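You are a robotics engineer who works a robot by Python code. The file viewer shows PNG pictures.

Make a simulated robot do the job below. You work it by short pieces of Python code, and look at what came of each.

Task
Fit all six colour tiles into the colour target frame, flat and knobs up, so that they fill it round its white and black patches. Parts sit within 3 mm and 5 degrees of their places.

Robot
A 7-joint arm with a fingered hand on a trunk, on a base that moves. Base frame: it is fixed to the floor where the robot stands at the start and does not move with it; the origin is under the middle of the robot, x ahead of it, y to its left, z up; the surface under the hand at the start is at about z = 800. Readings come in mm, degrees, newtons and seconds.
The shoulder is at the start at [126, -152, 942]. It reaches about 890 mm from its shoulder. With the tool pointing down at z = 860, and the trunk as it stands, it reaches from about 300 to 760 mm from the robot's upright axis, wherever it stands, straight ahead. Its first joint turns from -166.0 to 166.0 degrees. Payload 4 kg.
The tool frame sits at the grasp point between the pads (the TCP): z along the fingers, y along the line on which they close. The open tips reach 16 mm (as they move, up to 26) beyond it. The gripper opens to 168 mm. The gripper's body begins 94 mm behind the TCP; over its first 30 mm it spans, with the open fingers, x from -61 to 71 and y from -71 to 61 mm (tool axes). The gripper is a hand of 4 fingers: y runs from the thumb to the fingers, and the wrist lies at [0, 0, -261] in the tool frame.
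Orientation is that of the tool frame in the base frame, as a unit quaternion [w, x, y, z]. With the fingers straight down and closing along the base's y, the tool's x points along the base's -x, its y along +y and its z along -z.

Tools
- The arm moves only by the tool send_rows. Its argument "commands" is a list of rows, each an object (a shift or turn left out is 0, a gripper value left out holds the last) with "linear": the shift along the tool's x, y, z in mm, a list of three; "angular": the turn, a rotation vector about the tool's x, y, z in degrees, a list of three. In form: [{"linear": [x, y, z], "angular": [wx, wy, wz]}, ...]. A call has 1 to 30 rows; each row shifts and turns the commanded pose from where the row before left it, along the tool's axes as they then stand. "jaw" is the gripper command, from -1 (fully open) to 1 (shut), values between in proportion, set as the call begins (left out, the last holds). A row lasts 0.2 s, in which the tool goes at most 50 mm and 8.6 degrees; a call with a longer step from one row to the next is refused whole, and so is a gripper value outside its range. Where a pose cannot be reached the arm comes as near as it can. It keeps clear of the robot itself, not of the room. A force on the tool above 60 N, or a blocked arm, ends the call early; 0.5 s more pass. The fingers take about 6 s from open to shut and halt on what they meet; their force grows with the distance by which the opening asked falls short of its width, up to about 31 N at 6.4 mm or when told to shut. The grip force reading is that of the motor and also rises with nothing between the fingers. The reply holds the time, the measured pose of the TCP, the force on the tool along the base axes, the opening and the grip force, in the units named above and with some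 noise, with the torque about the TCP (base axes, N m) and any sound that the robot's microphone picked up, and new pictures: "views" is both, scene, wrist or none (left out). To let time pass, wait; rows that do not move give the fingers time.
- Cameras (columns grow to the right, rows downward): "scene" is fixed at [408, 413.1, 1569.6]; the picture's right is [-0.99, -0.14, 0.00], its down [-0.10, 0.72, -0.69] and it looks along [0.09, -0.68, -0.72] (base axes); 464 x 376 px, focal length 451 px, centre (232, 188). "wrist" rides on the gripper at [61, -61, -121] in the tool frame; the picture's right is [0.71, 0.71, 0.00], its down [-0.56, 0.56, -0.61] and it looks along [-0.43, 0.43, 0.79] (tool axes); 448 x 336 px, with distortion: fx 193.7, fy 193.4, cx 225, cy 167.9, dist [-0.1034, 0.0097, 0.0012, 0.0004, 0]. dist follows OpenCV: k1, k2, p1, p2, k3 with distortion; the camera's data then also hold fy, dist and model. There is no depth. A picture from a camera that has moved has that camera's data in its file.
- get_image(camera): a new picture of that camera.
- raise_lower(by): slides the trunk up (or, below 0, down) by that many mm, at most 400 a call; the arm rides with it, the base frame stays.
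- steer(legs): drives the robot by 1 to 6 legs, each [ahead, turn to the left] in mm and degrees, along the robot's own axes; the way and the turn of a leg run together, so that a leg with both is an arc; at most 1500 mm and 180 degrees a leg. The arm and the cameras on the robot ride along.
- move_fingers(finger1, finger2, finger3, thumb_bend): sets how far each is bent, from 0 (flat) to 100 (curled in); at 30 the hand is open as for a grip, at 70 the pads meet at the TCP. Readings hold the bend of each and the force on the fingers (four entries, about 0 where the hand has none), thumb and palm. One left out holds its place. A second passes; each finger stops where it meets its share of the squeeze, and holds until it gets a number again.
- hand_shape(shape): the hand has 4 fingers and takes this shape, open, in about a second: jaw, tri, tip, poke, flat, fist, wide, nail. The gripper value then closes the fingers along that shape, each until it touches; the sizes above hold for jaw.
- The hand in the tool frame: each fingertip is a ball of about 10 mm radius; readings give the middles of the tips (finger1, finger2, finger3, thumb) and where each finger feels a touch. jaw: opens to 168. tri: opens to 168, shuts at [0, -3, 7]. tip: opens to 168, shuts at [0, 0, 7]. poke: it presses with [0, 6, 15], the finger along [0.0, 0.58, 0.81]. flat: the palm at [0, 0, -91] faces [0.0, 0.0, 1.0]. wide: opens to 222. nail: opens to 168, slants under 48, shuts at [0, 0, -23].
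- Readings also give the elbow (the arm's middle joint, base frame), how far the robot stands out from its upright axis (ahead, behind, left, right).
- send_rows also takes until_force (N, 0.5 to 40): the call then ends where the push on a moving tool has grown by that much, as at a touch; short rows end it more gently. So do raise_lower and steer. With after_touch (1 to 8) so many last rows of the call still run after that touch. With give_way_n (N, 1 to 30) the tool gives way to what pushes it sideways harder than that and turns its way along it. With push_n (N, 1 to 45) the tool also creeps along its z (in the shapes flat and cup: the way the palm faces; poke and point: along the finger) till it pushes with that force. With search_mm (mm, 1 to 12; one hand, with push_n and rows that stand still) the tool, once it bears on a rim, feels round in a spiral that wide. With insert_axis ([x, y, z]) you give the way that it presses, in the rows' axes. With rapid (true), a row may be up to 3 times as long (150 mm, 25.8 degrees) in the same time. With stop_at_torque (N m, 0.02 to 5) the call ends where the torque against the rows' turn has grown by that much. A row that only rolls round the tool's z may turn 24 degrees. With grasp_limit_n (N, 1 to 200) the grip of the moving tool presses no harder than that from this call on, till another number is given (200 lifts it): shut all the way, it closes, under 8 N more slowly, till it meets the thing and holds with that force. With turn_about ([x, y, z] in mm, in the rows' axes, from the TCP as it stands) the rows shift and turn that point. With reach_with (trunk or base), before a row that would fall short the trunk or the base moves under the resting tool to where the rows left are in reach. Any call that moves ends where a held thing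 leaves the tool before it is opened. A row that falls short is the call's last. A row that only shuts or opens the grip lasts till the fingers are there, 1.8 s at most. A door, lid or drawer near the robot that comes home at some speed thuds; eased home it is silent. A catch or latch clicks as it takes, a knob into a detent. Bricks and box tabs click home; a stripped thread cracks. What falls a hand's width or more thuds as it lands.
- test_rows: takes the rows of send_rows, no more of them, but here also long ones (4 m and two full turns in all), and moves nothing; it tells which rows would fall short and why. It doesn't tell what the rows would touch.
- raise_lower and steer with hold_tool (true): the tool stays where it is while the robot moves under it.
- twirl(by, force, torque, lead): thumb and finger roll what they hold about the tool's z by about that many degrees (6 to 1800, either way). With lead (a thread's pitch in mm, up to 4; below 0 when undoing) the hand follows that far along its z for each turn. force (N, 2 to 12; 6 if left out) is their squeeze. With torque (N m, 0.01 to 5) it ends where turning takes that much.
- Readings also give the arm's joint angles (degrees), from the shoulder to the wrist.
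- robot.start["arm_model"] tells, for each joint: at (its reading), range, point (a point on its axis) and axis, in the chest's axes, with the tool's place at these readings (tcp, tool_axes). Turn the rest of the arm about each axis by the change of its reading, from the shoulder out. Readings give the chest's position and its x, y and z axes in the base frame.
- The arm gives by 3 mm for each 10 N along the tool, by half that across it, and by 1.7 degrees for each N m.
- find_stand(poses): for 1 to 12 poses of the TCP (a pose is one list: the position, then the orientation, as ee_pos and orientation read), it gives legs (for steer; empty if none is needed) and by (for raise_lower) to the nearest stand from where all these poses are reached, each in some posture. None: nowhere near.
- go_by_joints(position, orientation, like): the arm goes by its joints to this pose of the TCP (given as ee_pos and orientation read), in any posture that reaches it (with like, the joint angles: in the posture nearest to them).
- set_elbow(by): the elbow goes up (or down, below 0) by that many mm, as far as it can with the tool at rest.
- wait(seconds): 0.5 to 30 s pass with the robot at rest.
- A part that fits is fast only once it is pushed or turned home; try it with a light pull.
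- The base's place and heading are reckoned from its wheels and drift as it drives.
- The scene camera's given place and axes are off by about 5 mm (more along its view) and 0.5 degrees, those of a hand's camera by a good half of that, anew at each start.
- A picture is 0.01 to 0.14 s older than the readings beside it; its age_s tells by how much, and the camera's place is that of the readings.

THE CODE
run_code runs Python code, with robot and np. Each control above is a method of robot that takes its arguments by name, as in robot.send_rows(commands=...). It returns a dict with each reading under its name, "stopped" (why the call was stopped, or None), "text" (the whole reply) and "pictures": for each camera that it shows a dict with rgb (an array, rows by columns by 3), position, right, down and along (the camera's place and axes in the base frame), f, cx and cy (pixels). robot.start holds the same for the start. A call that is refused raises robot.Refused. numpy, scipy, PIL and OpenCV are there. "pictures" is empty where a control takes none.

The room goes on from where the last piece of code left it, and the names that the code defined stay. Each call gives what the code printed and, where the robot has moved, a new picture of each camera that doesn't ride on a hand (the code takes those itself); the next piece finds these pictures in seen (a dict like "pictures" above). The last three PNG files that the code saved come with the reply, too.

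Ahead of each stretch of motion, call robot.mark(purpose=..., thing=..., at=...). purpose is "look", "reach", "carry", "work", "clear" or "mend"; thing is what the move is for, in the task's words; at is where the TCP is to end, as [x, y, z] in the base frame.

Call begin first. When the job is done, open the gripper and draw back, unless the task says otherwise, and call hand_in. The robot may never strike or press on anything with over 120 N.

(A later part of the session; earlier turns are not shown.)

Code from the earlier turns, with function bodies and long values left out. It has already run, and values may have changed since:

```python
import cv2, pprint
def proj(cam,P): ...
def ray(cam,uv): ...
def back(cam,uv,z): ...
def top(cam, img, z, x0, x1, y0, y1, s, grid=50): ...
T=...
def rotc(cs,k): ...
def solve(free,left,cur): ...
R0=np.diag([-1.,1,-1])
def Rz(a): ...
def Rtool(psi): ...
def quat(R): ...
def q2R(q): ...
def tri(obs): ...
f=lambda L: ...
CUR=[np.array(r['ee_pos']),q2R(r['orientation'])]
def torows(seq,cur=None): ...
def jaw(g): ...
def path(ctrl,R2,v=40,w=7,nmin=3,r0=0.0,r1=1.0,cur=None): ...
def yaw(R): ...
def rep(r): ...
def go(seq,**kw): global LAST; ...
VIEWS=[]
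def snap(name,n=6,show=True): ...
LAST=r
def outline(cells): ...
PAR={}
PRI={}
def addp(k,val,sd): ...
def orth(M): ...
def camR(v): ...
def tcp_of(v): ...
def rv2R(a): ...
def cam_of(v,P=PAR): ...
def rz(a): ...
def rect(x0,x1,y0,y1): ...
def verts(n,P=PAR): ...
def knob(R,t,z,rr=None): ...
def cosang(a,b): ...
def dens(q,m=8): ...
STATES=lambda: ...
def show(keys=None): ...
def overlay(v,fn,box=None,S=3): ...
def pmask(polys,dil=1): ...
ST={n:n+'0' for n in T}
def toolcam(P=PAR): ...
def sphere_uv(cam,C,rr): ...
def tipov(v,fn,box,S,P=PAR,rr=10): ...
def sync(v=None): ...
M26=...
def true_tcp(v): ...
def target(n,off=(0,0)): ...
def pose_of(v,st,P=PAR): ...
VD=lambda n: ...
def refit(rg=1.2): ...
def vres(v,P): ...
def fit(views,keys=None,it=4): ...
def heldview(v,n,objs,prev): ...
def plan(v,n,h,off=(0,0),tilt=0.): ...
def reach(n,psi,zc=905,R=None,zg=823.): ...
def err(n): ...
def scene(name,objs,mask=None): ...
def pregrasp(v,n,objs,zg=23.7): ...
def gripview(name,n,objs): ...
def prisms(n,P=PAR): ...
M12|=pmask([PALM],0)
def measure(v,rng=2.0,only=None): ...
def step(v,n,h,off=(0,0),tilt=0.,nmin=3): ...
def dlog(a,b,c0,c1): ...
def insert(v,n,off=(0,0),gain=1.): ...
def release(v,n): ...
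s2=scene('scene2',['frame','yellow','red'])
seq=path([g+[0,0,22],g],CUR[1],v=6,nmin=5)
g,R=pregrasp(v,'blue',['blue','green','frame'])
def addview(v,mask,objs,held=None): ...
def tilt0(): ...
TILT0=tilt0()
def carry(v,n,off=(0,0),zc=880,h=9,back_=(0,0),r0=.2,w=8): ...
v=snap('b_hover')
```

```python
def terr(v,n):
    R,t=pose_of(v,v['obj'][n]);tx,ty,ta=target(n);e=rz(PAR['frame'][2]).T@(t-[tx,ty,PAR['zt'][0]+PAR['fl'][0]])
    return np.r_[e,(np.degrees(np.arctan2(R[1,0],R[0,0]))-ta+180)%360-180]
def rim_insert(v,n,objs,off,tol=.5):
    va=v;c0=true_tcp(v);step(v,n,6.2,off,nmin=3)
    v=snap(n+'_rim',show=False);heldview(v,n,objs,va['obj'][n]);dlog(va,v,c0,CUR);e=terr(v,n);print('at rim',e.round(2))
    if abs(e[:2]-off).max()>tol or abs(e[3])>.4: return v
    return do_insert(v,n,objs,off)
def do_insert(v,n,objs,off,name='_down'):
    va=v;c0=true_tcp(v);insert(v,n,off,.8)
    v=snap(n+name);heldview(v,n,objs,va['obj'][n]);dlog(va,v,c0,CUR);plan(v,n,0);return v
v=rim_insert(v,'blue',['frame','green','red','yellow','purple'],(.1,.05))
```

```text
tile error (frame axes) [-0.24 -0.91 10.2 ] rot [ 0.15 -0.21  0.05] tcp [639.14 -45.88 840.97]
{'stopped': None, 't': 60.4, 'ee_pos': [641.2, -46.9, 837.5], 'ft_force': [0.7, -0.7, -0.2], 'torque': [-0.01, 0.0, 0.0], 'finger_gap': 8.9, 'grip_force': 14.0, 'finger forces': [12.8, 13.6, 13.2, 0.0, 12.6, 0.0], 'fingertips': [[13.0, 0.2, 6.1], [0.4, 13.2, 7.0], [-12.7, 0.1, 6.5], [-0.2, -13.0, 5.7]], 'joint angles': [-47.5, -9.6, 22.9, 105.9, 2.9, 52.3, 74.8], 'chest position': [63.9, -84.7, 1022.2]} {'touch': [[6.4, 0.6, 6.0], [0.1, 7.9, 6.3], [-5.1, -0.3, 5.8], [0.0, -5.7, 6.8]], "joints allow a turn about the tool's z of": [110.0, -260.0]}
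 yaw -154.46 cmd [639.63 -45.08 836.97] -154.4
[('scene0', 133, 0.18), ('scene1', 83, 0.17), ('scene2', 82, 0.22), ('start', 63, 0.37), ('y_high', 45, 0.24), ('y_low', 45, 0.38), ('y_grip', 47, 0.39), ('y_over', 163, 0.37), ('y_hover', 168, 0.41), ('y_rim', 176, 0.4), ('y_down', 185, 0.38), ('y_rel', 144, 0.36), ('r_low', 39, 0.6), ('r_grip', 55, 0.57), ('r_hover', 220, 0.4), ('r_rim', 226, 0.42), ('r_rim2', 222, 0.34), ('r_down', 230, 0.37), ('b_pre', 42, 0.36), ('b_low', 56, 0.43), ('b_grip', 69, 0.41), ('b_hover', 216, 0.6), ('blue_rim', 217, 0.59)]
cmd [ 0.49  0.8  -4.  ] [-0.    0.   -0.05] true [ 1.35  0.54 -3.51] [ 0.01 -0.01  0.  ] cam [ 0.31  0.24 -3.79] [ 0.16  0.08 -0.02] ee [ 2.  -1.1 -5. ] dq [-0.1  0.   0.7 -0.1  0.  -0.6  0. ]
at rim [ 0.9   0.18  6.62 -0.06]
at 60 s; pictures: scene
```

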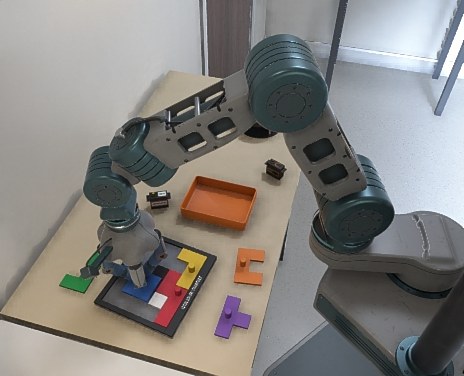

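```python
def nudge_insert(v,n,objs,off,tol=.5,name='_rim2'):
    va=v;c0=true_tcp(v);step(v,n,5.8,off,nmin=2)
    v=snap(n+name,show=False);heldview(v,n,objs,va['obj'][n]);dlog(va,v,c0,CUR);e=terr(v,n);print('at rim',e.round(2))
    if abs(e[:2]-off).max()>tol or abs(e[3])>.4: return v
    return do_insert(v,n,objs,off)
v=nudge_insert(v,'blue',['frame','green','red','yellow','purple'],(.05,0))
```

```text
tile error (frame axes) [0.85 0.18 6.62] rot [ 0.54 -0.11 -0.06] tcp [640.46 -45.4  837.48]
{'stopped': None, 't': 61.3, 'ee_pos': [639.7, -45.3, 836.4], 'ft_force': [0.7, 0.4, -0.4], 'torque': [0.02, 0.02, -0.02], 'finger_gap': 8.9, 'grip_force': 13.2, 'finger forces': [13.0, 13.6, 13.3, 0.0, 12.7, 0.1], 'fingertips': [[13.0, 0.2, 6.1], [0.4, 13.2, 7.0], [-12.7, 0.1, 6.5], [-0.2, -13.0, 5.7]], 'joint angles': [-47.5, -9.7, 22.8, 106.1, 2.9, 52.2, 75.0], 'chest position': [63.9, -84.6, 1022.2]} {'touch': [[7.1, 0.5, 5.7], [-1.0, 6.2, 5.9], [-6.3, 0.3, 6.0], [-0.3, -6.1, 6.9]], "joints allow a turn about the tool's z of": [110.0, -260.0]}
 yaw -154.46 cmd [639.59 -45.34 836.66] -154.27
[('scene0', 133, 0.18), ('scene1', 83, 0.17), ('scene2', 82, 0.22), ('start', 64, 0.38), ('y_high', 45, 0.24), ('y_low', 45, 0.39), ('y_grip', 47, 0.42), ('y_over', 163, 0.38), ('y_hover', 168, 0.41), ('y_rim', 177, 0.41), ('y_down', 185, 0.39), ('y_rel', 143, 0.37), ('r_low', 39, 0.6), ('r_grip', 55, 0.56), ('r_hover', 220, 0.4), ('r_rim', 226, 0.42), ('r_rim2', 221, 0.34), ('r_down', 229, 0.38), ('b_pre', 41, 0.35), ('b_low', 58, 0.47), ('b_grip', 68, 0.42), ('b_hover', 217, 0.61), ('blue_rim', 216, 0.58), ('blue_rim2', 215, 0.54)]
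cmd [-0.87  0.07 -0.82] [-0.   -0.    0.06] true [-0.76  0.55 -0.87] [ 0.01 -0.02 -0.01] cam [-0.71  1.93 -0.68] [-0.05 -0.08 -0.05] ee [-1.5  1.6 -1.1] dq [ 0.  -0.1 -0.1  0.2  0.  -0.1  0.2]
at rim [ 0.03  0.52  5.72 -0.04]
at 61 s; pictures: scene
```

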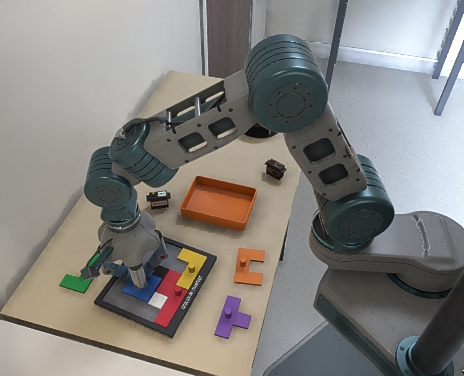

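```python
v=do_insert(v,'blue',['frame','green','red','yellow','purple'],(.05,-.1))
```

```text
tile error (frame axes) [-0.02  0.62  5.72] rot [ 0.66 -0.21 -0.04] tcp [639.68 -44.76 836.63]
{'stopped': "stopped in row 6: the force on the tool changed by as much as was asked; the commanded pose now lies on the row's line, as far along as the tool got", 't': 63.3, 'ee_pos': [640.6, -46.4, 832.1], 'ft_force': [1.1, 0.3, 1.0], 'torque': [-0.02, 0.0, -0.02], 'finger_gap': 8.9, 'grip_force': 14.2, 'finger forces': [13.8, 13.6, 13.5, 0.0, 13.2, 0.1], 'fingertips': [[13.0, 0.2, 6.1], [0.4, 13.2, 7.0], [-12.7, 0.1, 6.5], [-0.2, -12.2, 6.3]], 'joint angles': [-47.4, -9.6, 23.5, 106.4, 2.7, 51.2, 74.9], 'chest position': [63.8, -84.7, 1022.2]} {'touch': [[7.5, -0.5, 7.2], [-0.2, 6.3, 6.4], [-5.3, 0.7, 6.2], [1.1, -6.0, 6.2]], "joints allow a turn about the tool's z of": [110.0, -260.0], 'stopped in row 6': "the force on the tool changed by as much as was asked; the commanded pose now lies on the row's line, as far along as the tool got"}
 yaw -154.35 cmd [639.56 -45.24 829.71] -154.29
[('scene0', 133, 0.18), ('scene1', 83, 0.17), ('scene2', 82, 0.22), ('start', 63, 0.38), ('y_high', 45, 0.25), ('y_low', 45, 0.4), ('y_grip', 47, 0.42), ('y_over', 163, 0.39), ('y_hover', 168, 0.41), ('y_rim', 176, 0.41), ('y_down', 184, 0.39), ('y_rel', 143, 0.37), ('r_low', 39, 0.63), ('r_grip', 55, 0.57), ('r_hover', 220, 0.4), ('r_rim', 226, 0.42), ('r_rim2', 221, 0.34), ('r_down', 229, 0.37), ('b_pre', 42, 0.35), ('b_low', 57, 0.46), ('b_grip', 67, 0.41), ('b_hover', 218, 0.61), ('blue_rim', 218, 0.57), ('blue_rim2', 215, 0.54), ('blue_down', 220, 0.54)]
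cmd [-0.13 -0.48 -6.92] [-0.   -0.    0.04] true [ 0.18 -0.68 -5.75] [ 0.04 -0.01  0.02] cam [ 0.24 -1.13 -5.96] [0.   0.07 0.06] ee [ 0.9 -1.1 -4.3] dq [ 0.1  0.1  0.7  0.3 -0.2 -1.  -0.1]
tile error (frame axes) [ 0.37 -0.11 -0.07] rot [ 0.78 -0.23 -0.05] tcp [639.85 -45.39 830.89]
at 63 s; pictures: scene, w0.png
```

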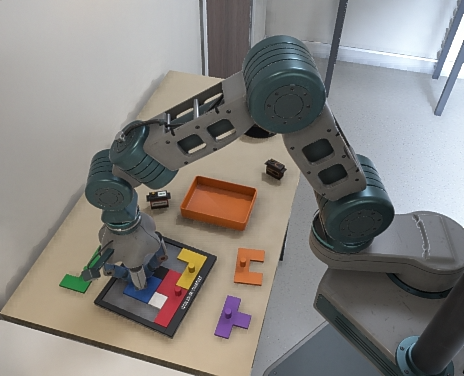

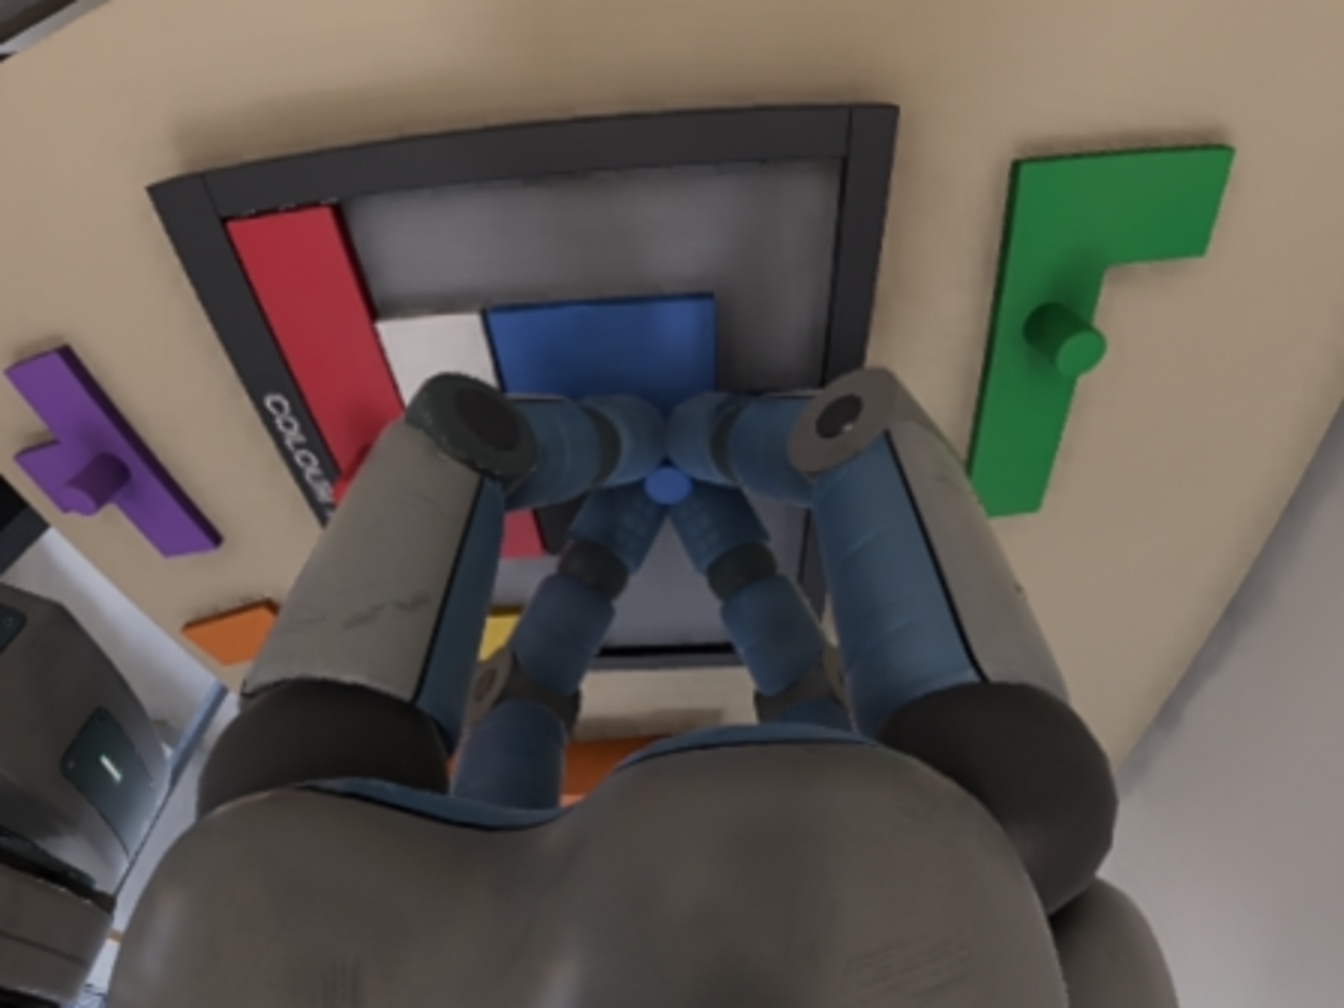

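```python
def reach(n,psi,zc=880,zg=823.7,w=8):
    x,y,_=PAR[n+'0'];a,b,_=CUR[0]
    robot.mark(purpose='reach',thing=n+' colour tile',at=[float(x),float(y),zg])
    seq=path([(a,b,855),(a,b,zc),(x,y,zc),(x,y,850),(x,y,zg+.5)],Rtool(psi),v=30,w=w,r0=.12,r1=.88)
    if len(seq)<30:seq.append(seq[-1])
    t=robot.test_rows(commands=torows(seq))['text'];print(len(seq),t.split('\n')[0]);assert 'every row' in t
    return go(seq)
def refit(rg=1.2):
    for vv in VIEWS[-4:]+[x for x in VIEWS if 'dist' not in x]: measure(vv,rg)
    fit(VIEWS);print([(vv['name'],len(vres(vv,PAR)),float(vres(vv,PAR).std().round(2))) for vv in VIEWS[-3:]])
release(v,'blue')
reach('purple',-135)
v=snap('p_low')
g,R=pregrasp(v,'purple',['purple','orange','frame','red','blue','yellow']);overlay(v,'w1.png',None,3)
```

```text
{'stopped': None, 't': 65.2, 'ee_pos': [640.6, -46.2, 832.2], 'ft_force': [-0.4, -0.3, -0.4], 'torque': [0.02, 0.0, 0.0], 'finger_gap': 24.7, 'grip_force': 4.5, 'finger forces': [3.0, 2.1, 2.9, 0.1, 1.7, 0.0], 'fingertips': [[15.5, -0.7, 3.1], [0.3, 10.7, 2.1], [-11.4, -0.1, 3.3], [0.9, -16.7, 3.9]], 'joint angles': [-47.5, -9.6, 23.3, 106.2, 2.8, 51.5, 74.9], 'chest position': [63.9, -84.7, 1022.2]} {'touch': [[7.9, -2.0, 2.2], [-0.1, 4.4, 3.0], [-4.8, -0.8, 2.9], [-0.5, -8.7, 3.0]], "joints allow a turn about the tool's z of": [110.0, -260.0]}
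 yaw -154.35 cmd [639.85 -45.39 832.89] -154.31
15 every row is in reach
{'stopped': 'stopped in row 2: the held thing left the tool; the commanded pose is now the measured one', 't': 66.0, 'ee_pos': [640.3, -47.1, 846.0], 'ft_force': [-0.3, 0.0, -0.5], 'torque': [0.04, -0.02, -0.03], 'finger_gap': 25.3, 'grip_force': 0.1, 'finger forces': [0.0, 0.1, 0.0, 0.1, 0.1, 0.0], 'fingertips': [[22.5, -0.4, 6.8], [0.3, 22.3, 7.7], [-21.8, -0.7, 7.7], [0.0, -22.7, 7.3]], 'joint angles': [-47.4, -9.6, 21.9, 105.5, 2.9, 53.6, 74.7], 'chest position': [63.7, -84.7, 1022.2]} {"joints allow a turn about the tool's z of": [110.0, -260.0], 'stopped in row 2': 'the held thing left the tool; the commanded pose is now the measured one'}
 yaw -154.35 cmd [459.86   5.55 824.2 ] -135.0
[('blue_rim2', 217, 0.54), ('blue_down', 220, 0.54), ('p_low', 150, 0.53)]
tcp [640.46 -45.71 844.12] offset [180.56 -51.27  20.68] tool z [-0.0103 -0.0332 -0.9994]
at 66 s; pictures: scene, w0.png, w1.png
```

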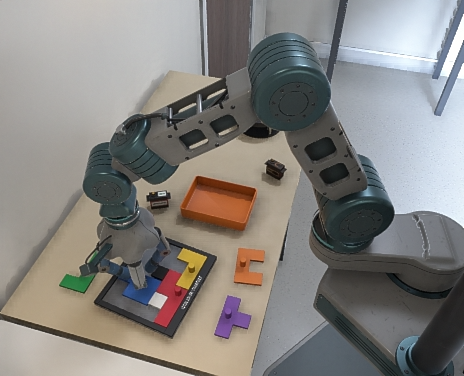

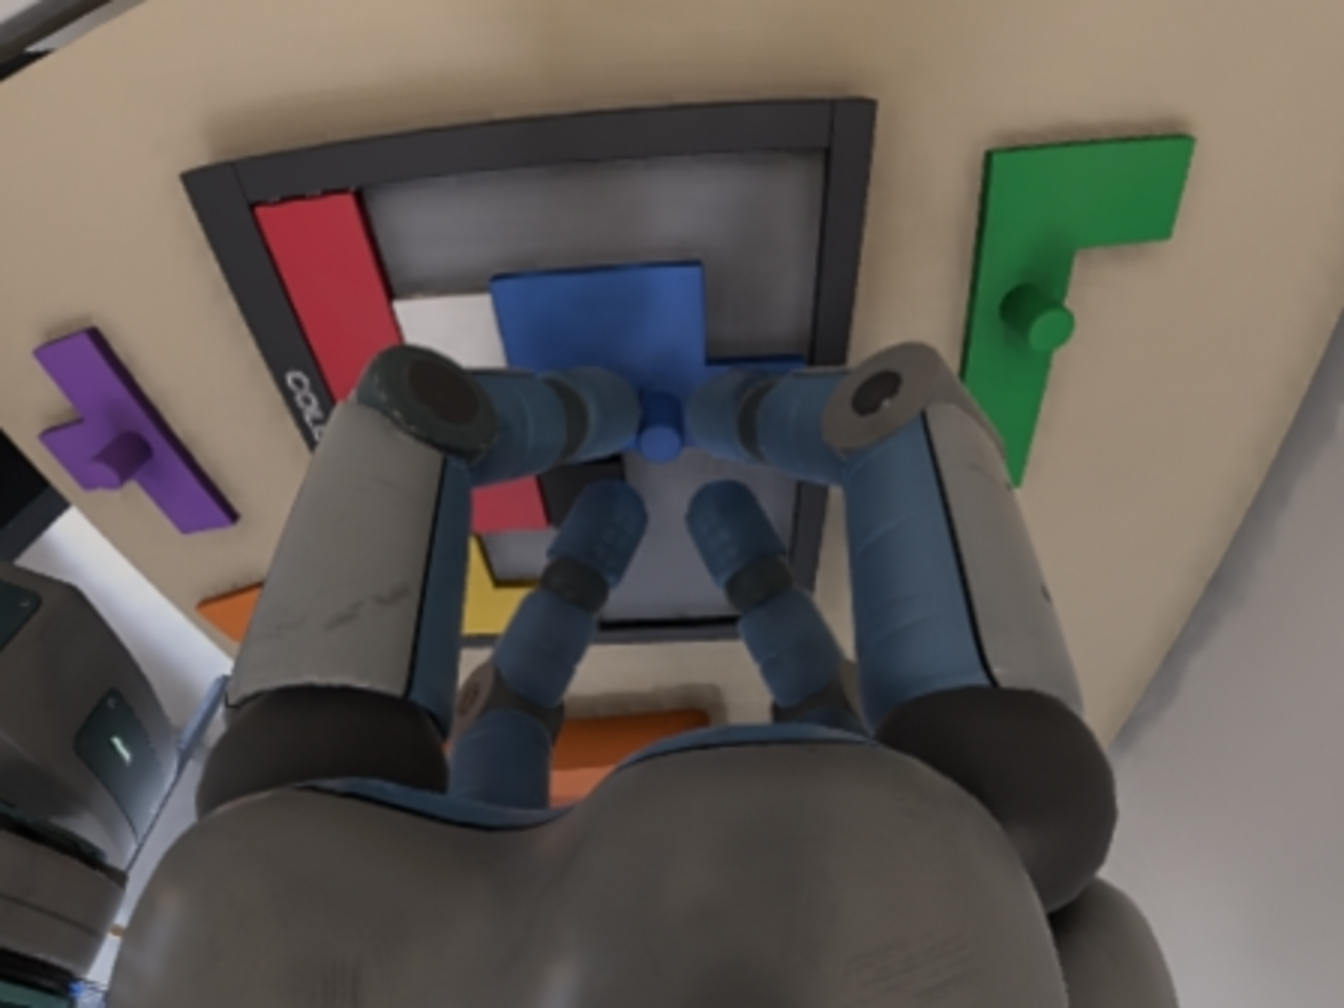

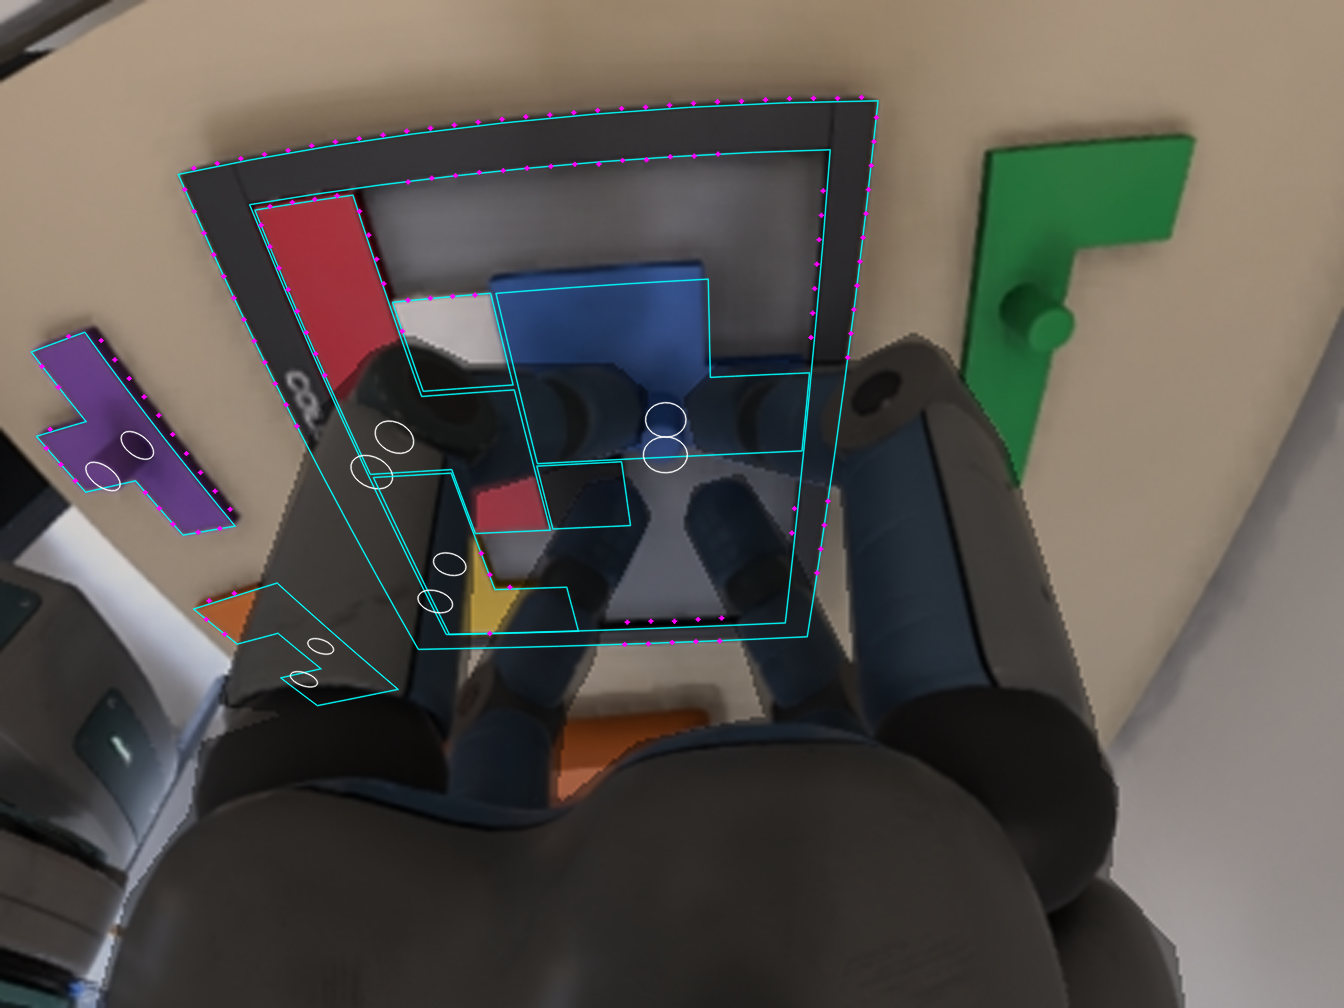

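```python
tx,ty,ta=target('blue',(-.8,4.5));addp('blue1F',[tx,ty,ta],4);v['obj']['blue']='blue1F';v['obj']['green']='green0';v['knob']='blue'
for rg in(3,2,1.2): measure(v,rg);fit([v],['blue1F','v_p_low'])
refit();PAR['blueF']=PAR['blue1F'].copy();print(err('blue'))
overlay(v,'w1.png',(140,70,300,190),7)
addp('tmpH',[0,0,48,-36,-1.5,1.7],[6,6,4,4,3,3]);vv=dict(v,obj={'blue':'tmpH'});fit([vv],['tmpH'],it=10);R,t=pose_of(vv,'tmpH');print(t,PAR['zt']+PAR['fl'],R[:,2]);del PAR['tmpH'],PRI['tmpH']
print(LAST['text'])
```

```text
[('blue_rim2', 217, 0.53), ('blue_down', 220, 0.53), ('p_low', 209, 0.44)]
[-1.09  3.41  0.22]
[639.79145645 -42.1964326  807.61796403] [807.82311423] [-0.00148611 -0.03111331  0.99951476]
t: 66.0
ee_pos: [640.3, -47.1, 846.0]
orientation: [0.015, 0.975, 0.222, -0.01]
ft_force: [-0.3, 0.0, -0.5]
torque: [0.04, -0.02, -0.03]
finger_gap: 25.3
grip_force: 0.1
shape: jaw
bend: [64.0, 64.0, 64.0, 64.0]
finger forces: [0.0, 0.1, 0.0, 0.1, 0.1, 0.0]
fingertips: [[22.5, -0.4, 6.8], [0.3, 22.3, 7.7], [-21.8, -0.7, 7.7], [0.0, -22.7, 7.3]]
joint angles: [-47.4, -9.6, 21.9, 105.5, 2.9, 53.6, 74.7]
elbow: [402.2, -89.7, 1249.9]
joints allow a turn about the tool's z of: [110.0, -260.0]
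trunk travel left (down, up): [-506.0, 84.0]
robot x, y, heading: [61.4, -84.8, -44.1]
stands out: [457.0, 262.0, 540.0, 267.0]
chest position: [63.7, -84.7, 1022.2]
chest axes: [[0.7155, -0.6986, 0.0], [0.6986, 0.7155, -0.0001], [0.0, 0.0001, 1.0]]
stopped in row 2: the held thing left the tool; the commanded pose is now the measured one
at 66 s; pictures: w1.png
```

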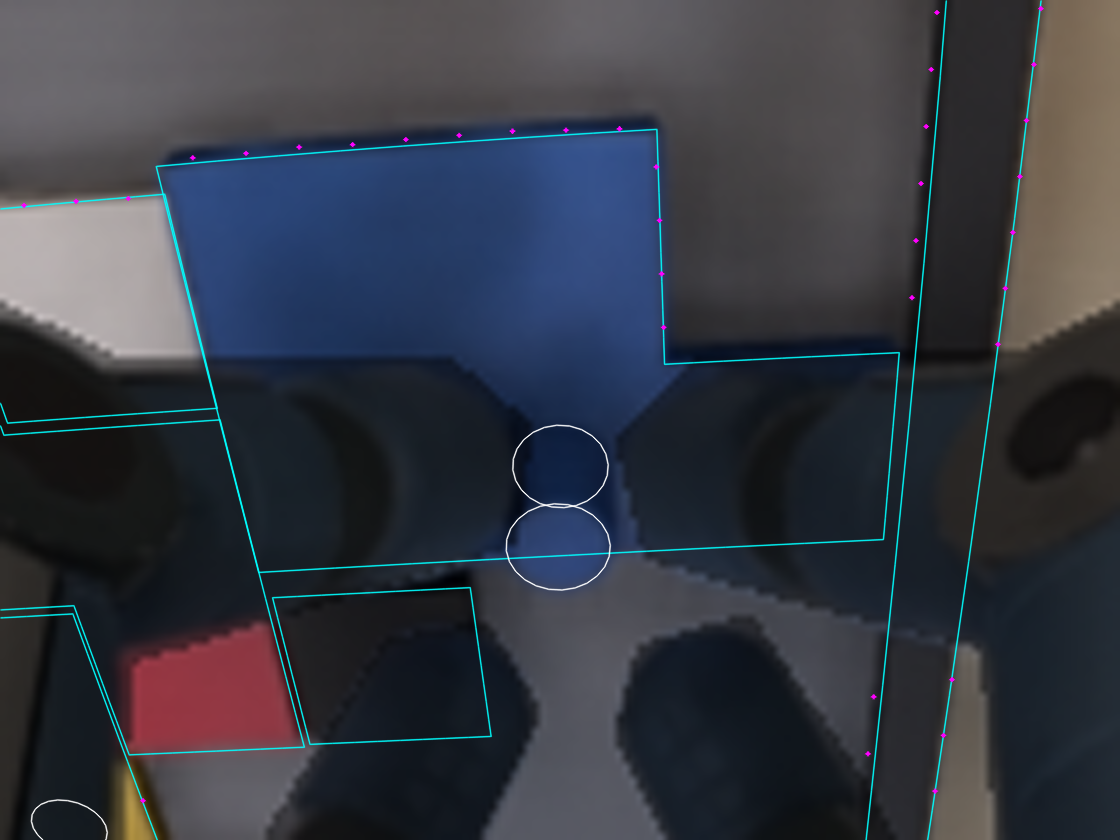

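```python
g=np.r_[PAR['blue1F'][:2],PAR['zt'][0]+PAR['fl'][0]+24.2]
robot.mark(purpose='mend',thing='blue colour tile',at=[float(x) for x in g])
CUR[:]=list(true_tcp(v))
seq=path([g+[0,0,9],g],Rtool(yaw(CUR[1])),v=6,nmin=4)
r=go(seq)
r=go([tuple(CUR)]*7,jaw=1,grasp_limit_n=5)
TILT0=[0,0]
v=snap('b_regrip');addview(v,M12,['frame','green','red','yellow','purple'],('blue',48.2));st=v['obj']['blue'];PRI[st][1][:]=[.6,.6,4,1.5,.4,.4];refit();show([st]);plan(v,'blue',0);
```

```text
{'stopped': None, 't': 67.1, 'ee_pos': [640.6, -45.3, 833.3], 'ft_force': [-0.1, 0.3, 0.0], 'torque': [0.01, 0.01, -0.01], 'finger_gap': 25.4, 'grip_force': 0.0, 'finger forces': [0.0, 0.1, 0.0, 0.0, 0.0, 0.0], 'fingertips': [[22.5, -0.4, 6.8], [0.3, 22.3, 7.7], [-22.7, -0.5, 6.9], [0.0, -22.7, 7.3]], 'joint angles': [-46.9, -9.1, 22.3, 107.7, 0.1, 49.8, 76.0], 'chest position': [63.7, -84.8, 1022.3]} {"joints allow a turn about the tool's z of": [100.0, -260.0]}
 yaw -154.46 cmd [639.74 -42.68 832.02] -154.3
{'stopped': None, 't': 69.8, 'ee_pos': [640.6, -45.2, 833.2], 'ft_force': [0.0, -0.1, 0.5], 'torque': [0.02, -0.02, 0.02], 'finger_gap': 6.8, 'grip_force': 5.1, 'finger forces': [4.4, 5.3, 3.9, 0.0, 6.2, 0.0], 'fingertips': [[13.9, -0.5, 6.5], [-0.1, 15.2, 6.9], [-14.2, -0.6, 7.1], [0.2, -13.0, 6.8]], 'joint angles': [-46.9, -9.2, 22.3, 107.7, 0.1, 49.9, 76.0], 'chest position': [63.8, -84.7, 1022.2]} {'mean force': [-0.12, 0.12, 0.28], 'touch': [[6.5, 0.3, 7.0], [-0.1, 7.0, 6.9], [-6.2, 0.2, 6.8], [0.1, -4.4, 7.5]], "joints allow a turn about the tool's z of": [100.0, -260.0]}
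 yaw -154.46 cmd [639.74 -42.68 832.02] -154.3
[('blue_down', 220, 0.53), ('p_low', 209, 0.44), ('b_regrip', 210, 0.6)]
blueHb_regrip [  0.17   1.25  47.54 -24.49  -0.16   0.09] +- [0.22 0.21 0.22 0.44 0.38 0.38]
tile error (frame axes) [-0.6   2.23  0.47] rot [ 0.15 -0.13 -0.5 ] tcp [639.38 -42.73 832.82]
at 70 s; pictures: scene, w0.png
```

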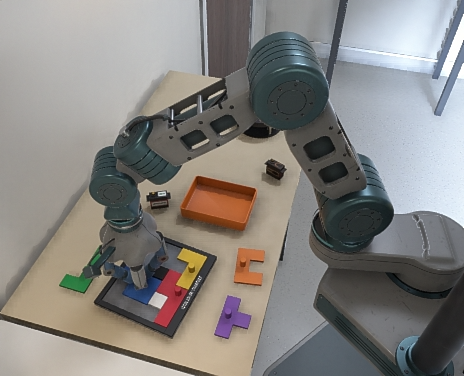

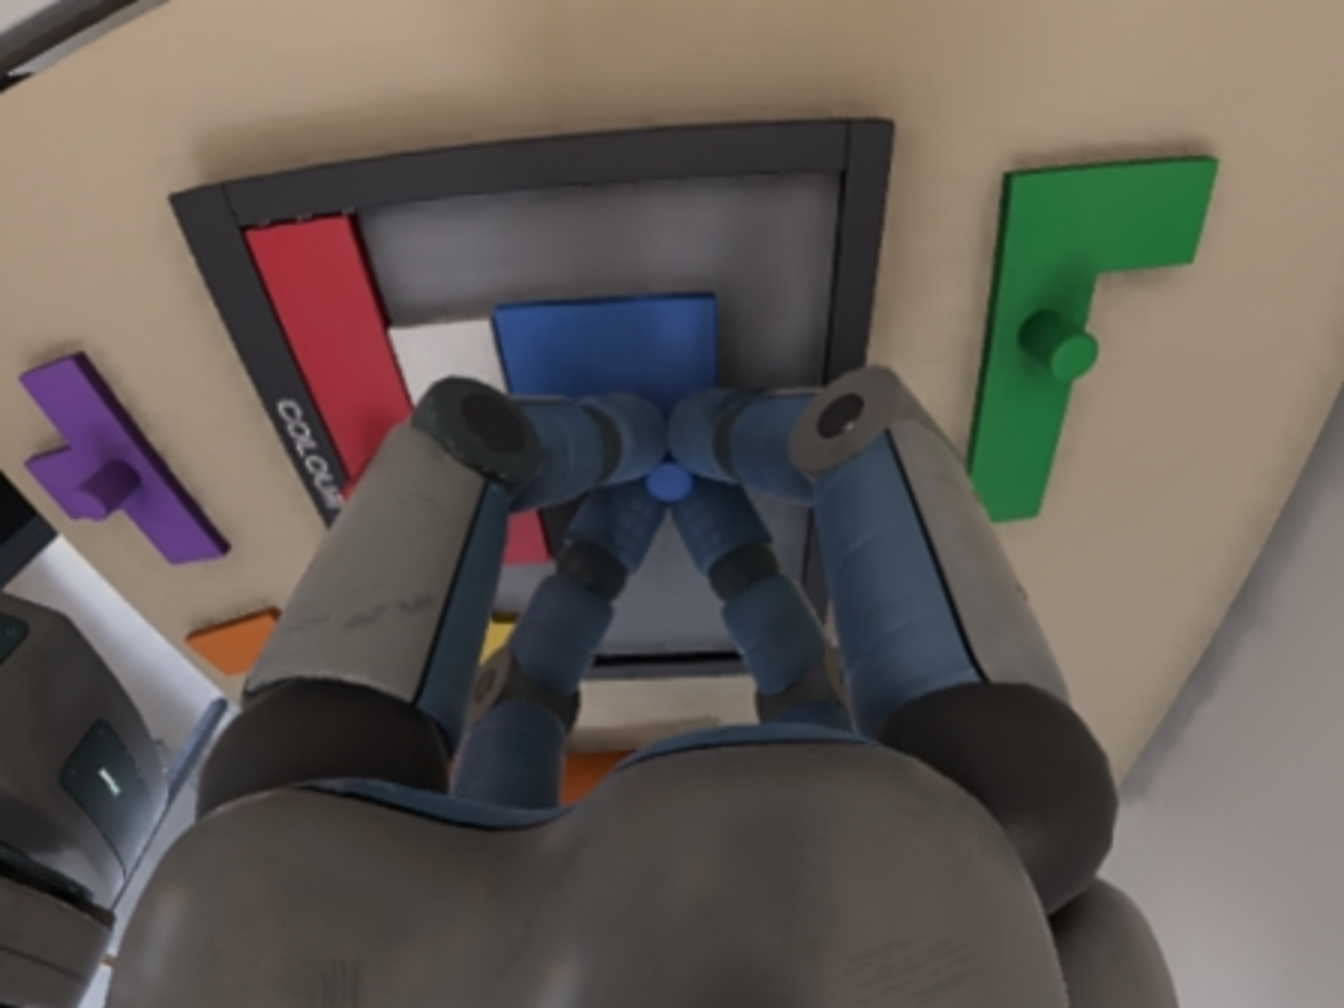

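```python
CUR[:]=list(true_tcp(v));c0=true_tcp(v);va=v
p2,R2=plan(v,'blue',.4,(0,-.3))
robot.mark(purpose='mend',thing='blue colour tile',at=[float(x) for x in p2])
seq=path([p2],R2,v=2,nmin=2)
r=go(seq+[seq[-1]],until_force=3)
v=snap('b_slid',show=False);heldview(v,'blue',['frame','green','red','yellow','purple'],'blueHb_regrip');dlog(va,v,c0,CUR);plan(v,'blue',0);
```

```text
tile error (frame axes) [-0.6   2.53  0.47] rot [ 0.15 -0.13 -0.5 ] tcp [639.38 -42.73 832.82]
{'stopped': None, 't': 70.6, 'ee_pos': [640.2, -45.9, 833.1], 'ft_force': [1.0, -0.6, -0.4], 'torque': [-0.01, 0.0, 0.02], 'finger_gap': 7.0, 'grip_force': 4.7, 'finger forces': [4.6, 5.4, 3.9, 0.0, 6.3, 0.0], 'fingertips': [[13.9, -0.5, 6.5], [-0.1, 15.2, 6.9], [-13.6, -0.3, 6.4], [0.2, -13.0, 6.8]], 'joint angles': [-46.6, -9.2, 22.3, 107.7, 0.1, 49.9, 75.3], 'chest position': [63.8, -84.6, 1022.2]} {'touch': [[6.6, 0.3, 7.0], [0.0, 7.0, 7.5], [-6.2, 0.0, 6.6], [0.7, -5.0, 6.9]], "joints allow a turn about the tool's z of": [100.0, -260.0]}
 yaw -153.87 cmd [639.24 -45.33 832.75] -153.86
[('p_low', 209, 0.43), ('b_regrip', 210, 0.59), ('b_slid', 218, 0.63)]
cmd [-0.14 -2.6  -0.07] [-0.  -0.   0.5] true [ 0.43 -2.04 -0.18] [-0.01  0.01  0.53] cam [ 1.13 -1.78  0.44] [-0.05 -0.07  0.56] ee [-0.4 -0.7 -0.1] dq [ 0.3  0.   0.   0.   0.   0.  -0.7]
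tile error (frame axes) [0.43 0.42 0.3 ] rot [ 0.32 -0.06  0.05] tcp [639.85 -44.73 832.65]
at 71 s; pictures: scene
```

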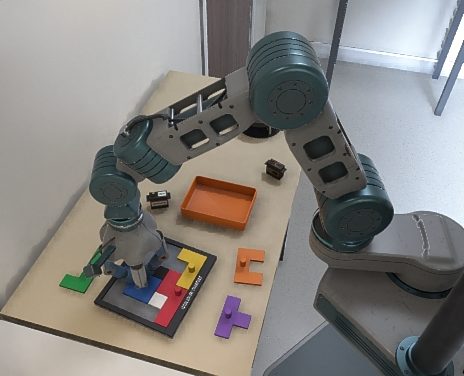

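```python
def release(v,n,st=None,d=(0,0,0)):
    st=st or n+'F'
    R,t=pose_of(v,v['obj'][n]);addp(st,[t[0],t[1],np.degrees(np.arctan2(R[1,0],R[0,0]))],3);ST[n]=st
    CUR[:]=list(true_tcp(v))
    robot.mark(purpose='clear',thing=n+' colour tile',at=[float(a) for a in CUR[0]])
    r=go([(CUR[0]+d,CUR[1])]*7,jaw=jaw(27))
    objs=list(v['obj']);v=snap(st+'_rel');v['knob']=n;addview(v,M26,objs)
    for rg in (3,2,1.2): measure(v,rg);fit([v],['v_'+v['name'],st])
    refit();print({m:err(m).tolist() for m in T if ST[m].endswith('F')});CUR[:]=list(true_tcp(v));return v
def err(n):
    tx,ty,ta=target(n);p=PAR[ST[n]];e=rz(PAR['frame'][2]).T@[p[0]-tx,p[1]-ty,0];return np.round([e[0],e[1],(p[2]-ta+180)%360-180],2)
del PAR['blueF'],PRI['blueF']
v=release(v,'blue','blue2F',(-.2,-.4,-.2))
```

```text
{'stopped': None, 't': 72.8, 'ee_pos': [639.1, -47.2, 834.4], 'ft_force': [-0.4, 0.0, -0.8], 'torque': [0.0, -0.01, 0.03], 'finger_gap': 29.1, 'grip_force': 0.1, 'finger forces': [0.0, 0.1, 0.0, 0.1, 0.0, 0.0], 'fingertips': [[22.5, 0.6, 6.6], [-0.5, 23.7, 5.9], [-22.1, -0.2, 7.6], [0.3, -22.4, 6.1]], 'joint angles': [-46.5, -9.2, 22.2, 107.9, 0.1, 49.8, 75.2], 'chest position': [63.8, -84.7, 1022.2]} {'mean force': [-0.03, -0.07, -0.2], "joints allow a turn about the tool's z of": [100.0, -260.0]}
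 yaw -153.87 cmd [639.65 -45.13 832.45] -153.82
[('b_regrip', 211, 0.59), ('b_slid', 218, 0.63), ('blue2F_rel', 195, 0.39)]
{'blue': [-0.17, -0.4, 0.07], 'red': [0.04, -0.54, 0.07], 'yellow': [0.56, -0.81, -0.04]}
at 73 s; pictures: scene, w0.png
```

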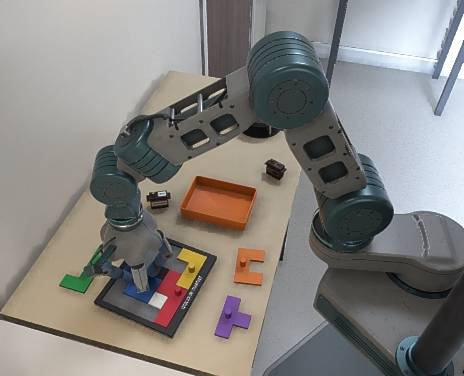

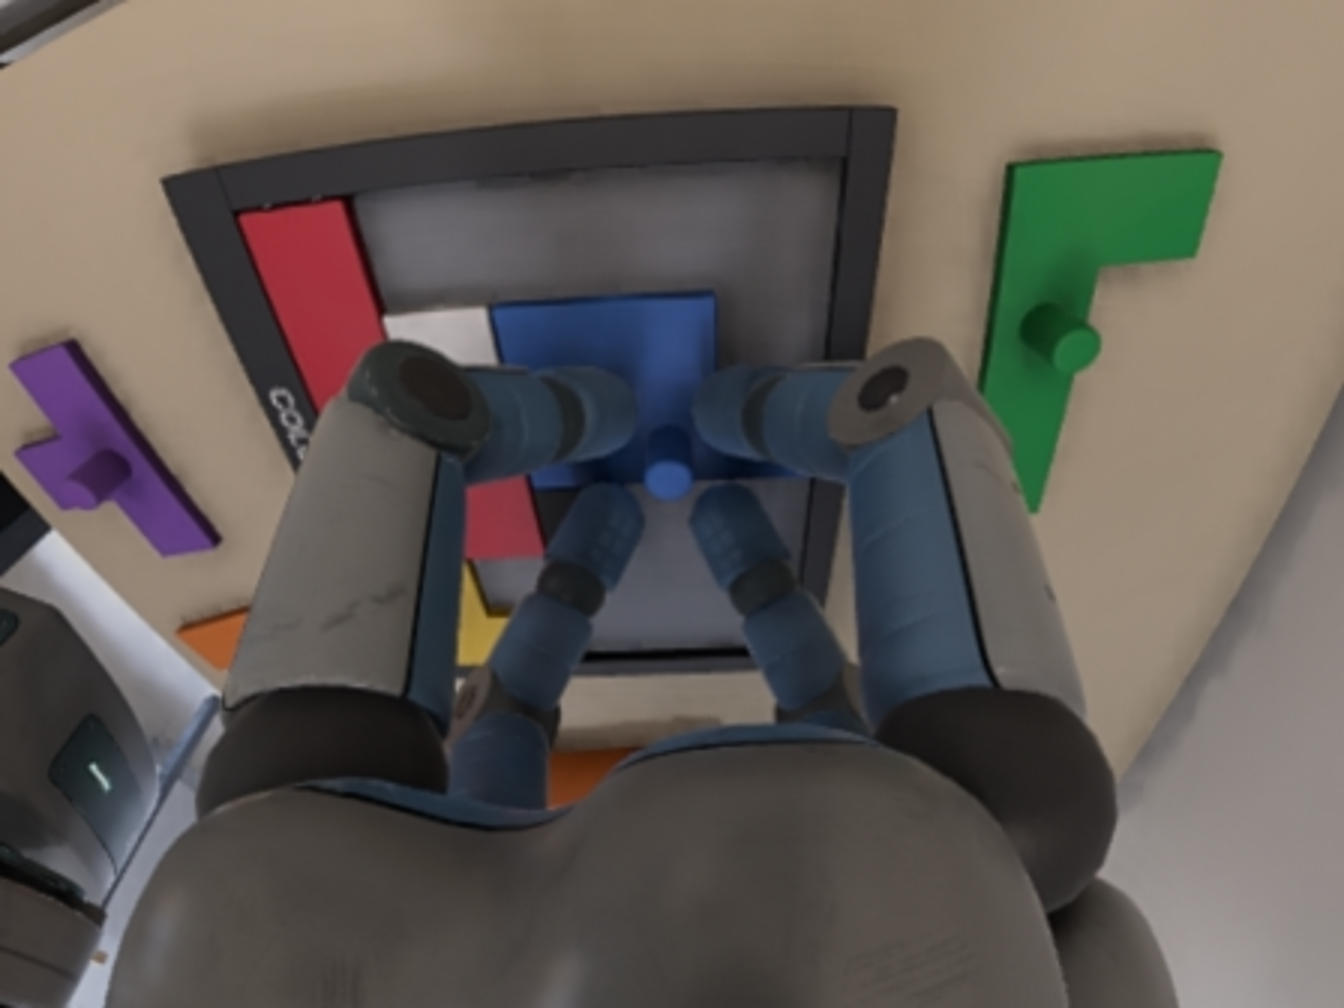

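```python
r=reach('orange',-115)
v=snap('o_low')
g,R=pregrasp(v,'orange',['purple','orange','frame','red','blue','yellow']);overlay(v,'w1.png',None,3)
```

```text
16 every row is in reach
{'stopped': None, 't': 76.3, 'ee_pos': [446.5, -112.8, 826.3], 'ft_force': [-0.1, 0.3, -0.5], 'torque': [-0.02, -0.02, 0.03], 'finger_gap': 29.1, 'grip_force': 0.1, 'finger forces': [0.1, 0.0, 0.1, 0.0, 0.0, 0.0], 'fingertips': [[22.5, 0.6, 6.6], [-0.5, 23.7, 5.9], [-22.1, -0.2, 7.6], [0.3, -22.4, 6.1]], 'joint angles': [-13.7, -57.1, -4.9, 145.9, -0.2, 39.2, 51.7], 'chest position': [63.6, -84.8, 1022.3]} {"joints allow a turn about the tool's z of": [120.0, -220.0]}
 yaw -115.07 cmd [ 445.5 -110.1  824.2] -115.0
[('b_slid', 218, 0.63), ('blue2F_rel', 195, 0.38), ('o_low', 97, 0.86)]
tcp [ 445.73 -111.62  824.71] offset [ 0.3  -1.62  1.16] tool z [-0.0033  0.0021 -1.    ]
at 76 s; pictures: scene, w0.png, w1.png
```

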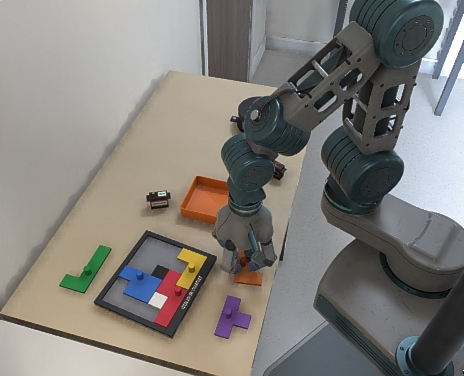

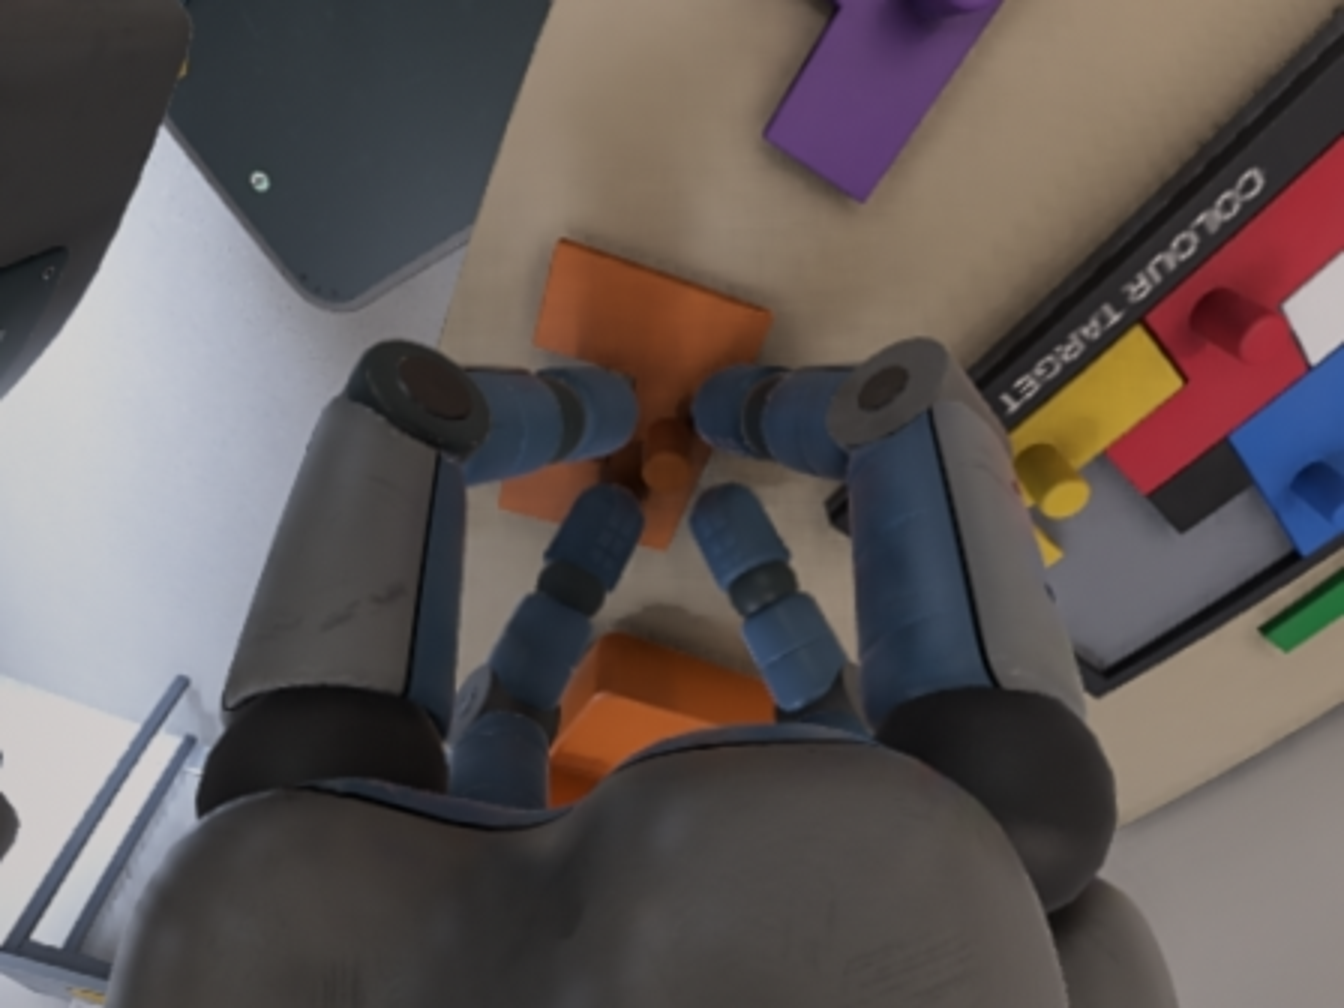

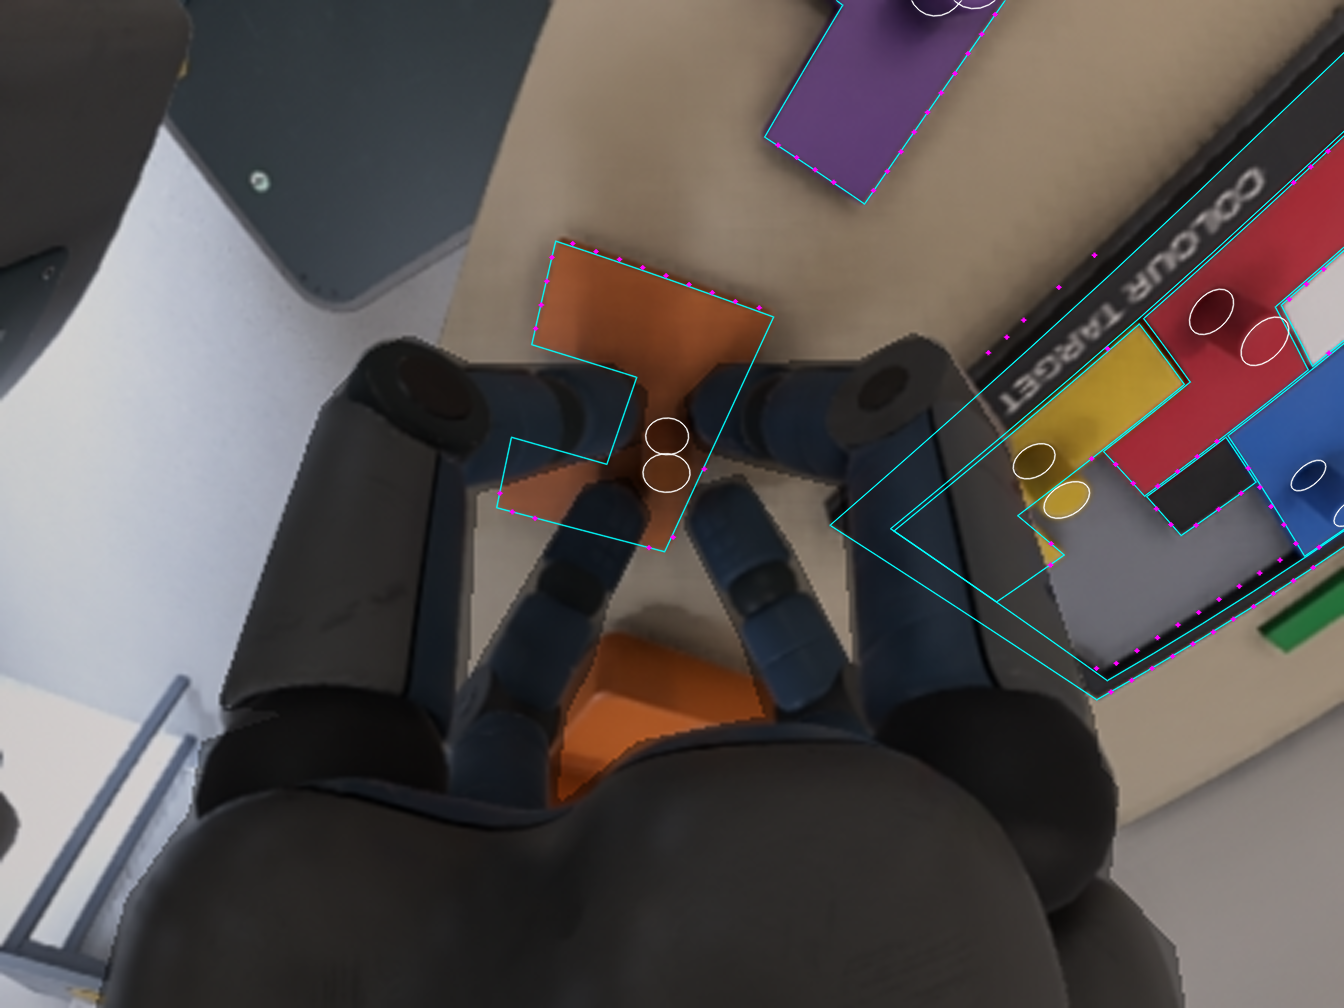

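```python
for rg in(3,3,2,2,1.5,1.2): measure(v,rg);fit([v],['v_o_low'],it=8)
s3=scene('scene3',['frame','yellow','red','blue','green'],cv2.fillPoly(np.zeros((376,464),np.uint8),[np.array([(208,215),(280,215),(280,280),(208,268)])],1));VIEWS.insert(3,s3)
refit();refit();show(['v_o_low','he','fs','zt','frame','orange0']);overlay(v,'w1.png',(150,0,448,240),4)
p,R=true_tcp(v);g=np.r_[PAR['orange0'][:2],PAR['zt'][0]+23.9];print(p-g,{m:err(m).tolist() for m in T if ST[m].endswith('F')})
```

```text
[('b_slid', 217, 0.62), ('blue2F_rel', 195, 0.38), ('o_low', 96, 0.83)]
[('b_slid', 217, 0.62), ('blue2F_rel', 195, 0.38), ('o_low', 96, 0.81)]
v_o_low [-0.17  0.18  1.87 -0.03 -0.   -0.02] +- [0.26 0.28 0.25 0.05 0.04 0.03]
he [ 1.54 -2.67  0.58 -0.09 -0.08  0.31] +- [0.24 0.27 0.36 0.05 0.05 0.06]
fs [ 0.33 -0.48  0.01] +- [0.08 0.09 0.19]
zt [799.84] +- [0.41]
frame [609.01 -51.6  -16.33] +- [0.25 0.24 0.07]
orange0 [ 4.4542e+02 -1.1000e+02  3.4000e-01] +- [0.26 0.33 0.08]
[ 0.30038879 -1.61921936  0.95924244] {'blue': [-0.1, -0.41, -0.1], 'red': [0.05, -0.49, 0.03], 'yellow': [0.52, -0.89, 0.08]}
at 76 s; pictures: w1.png
```

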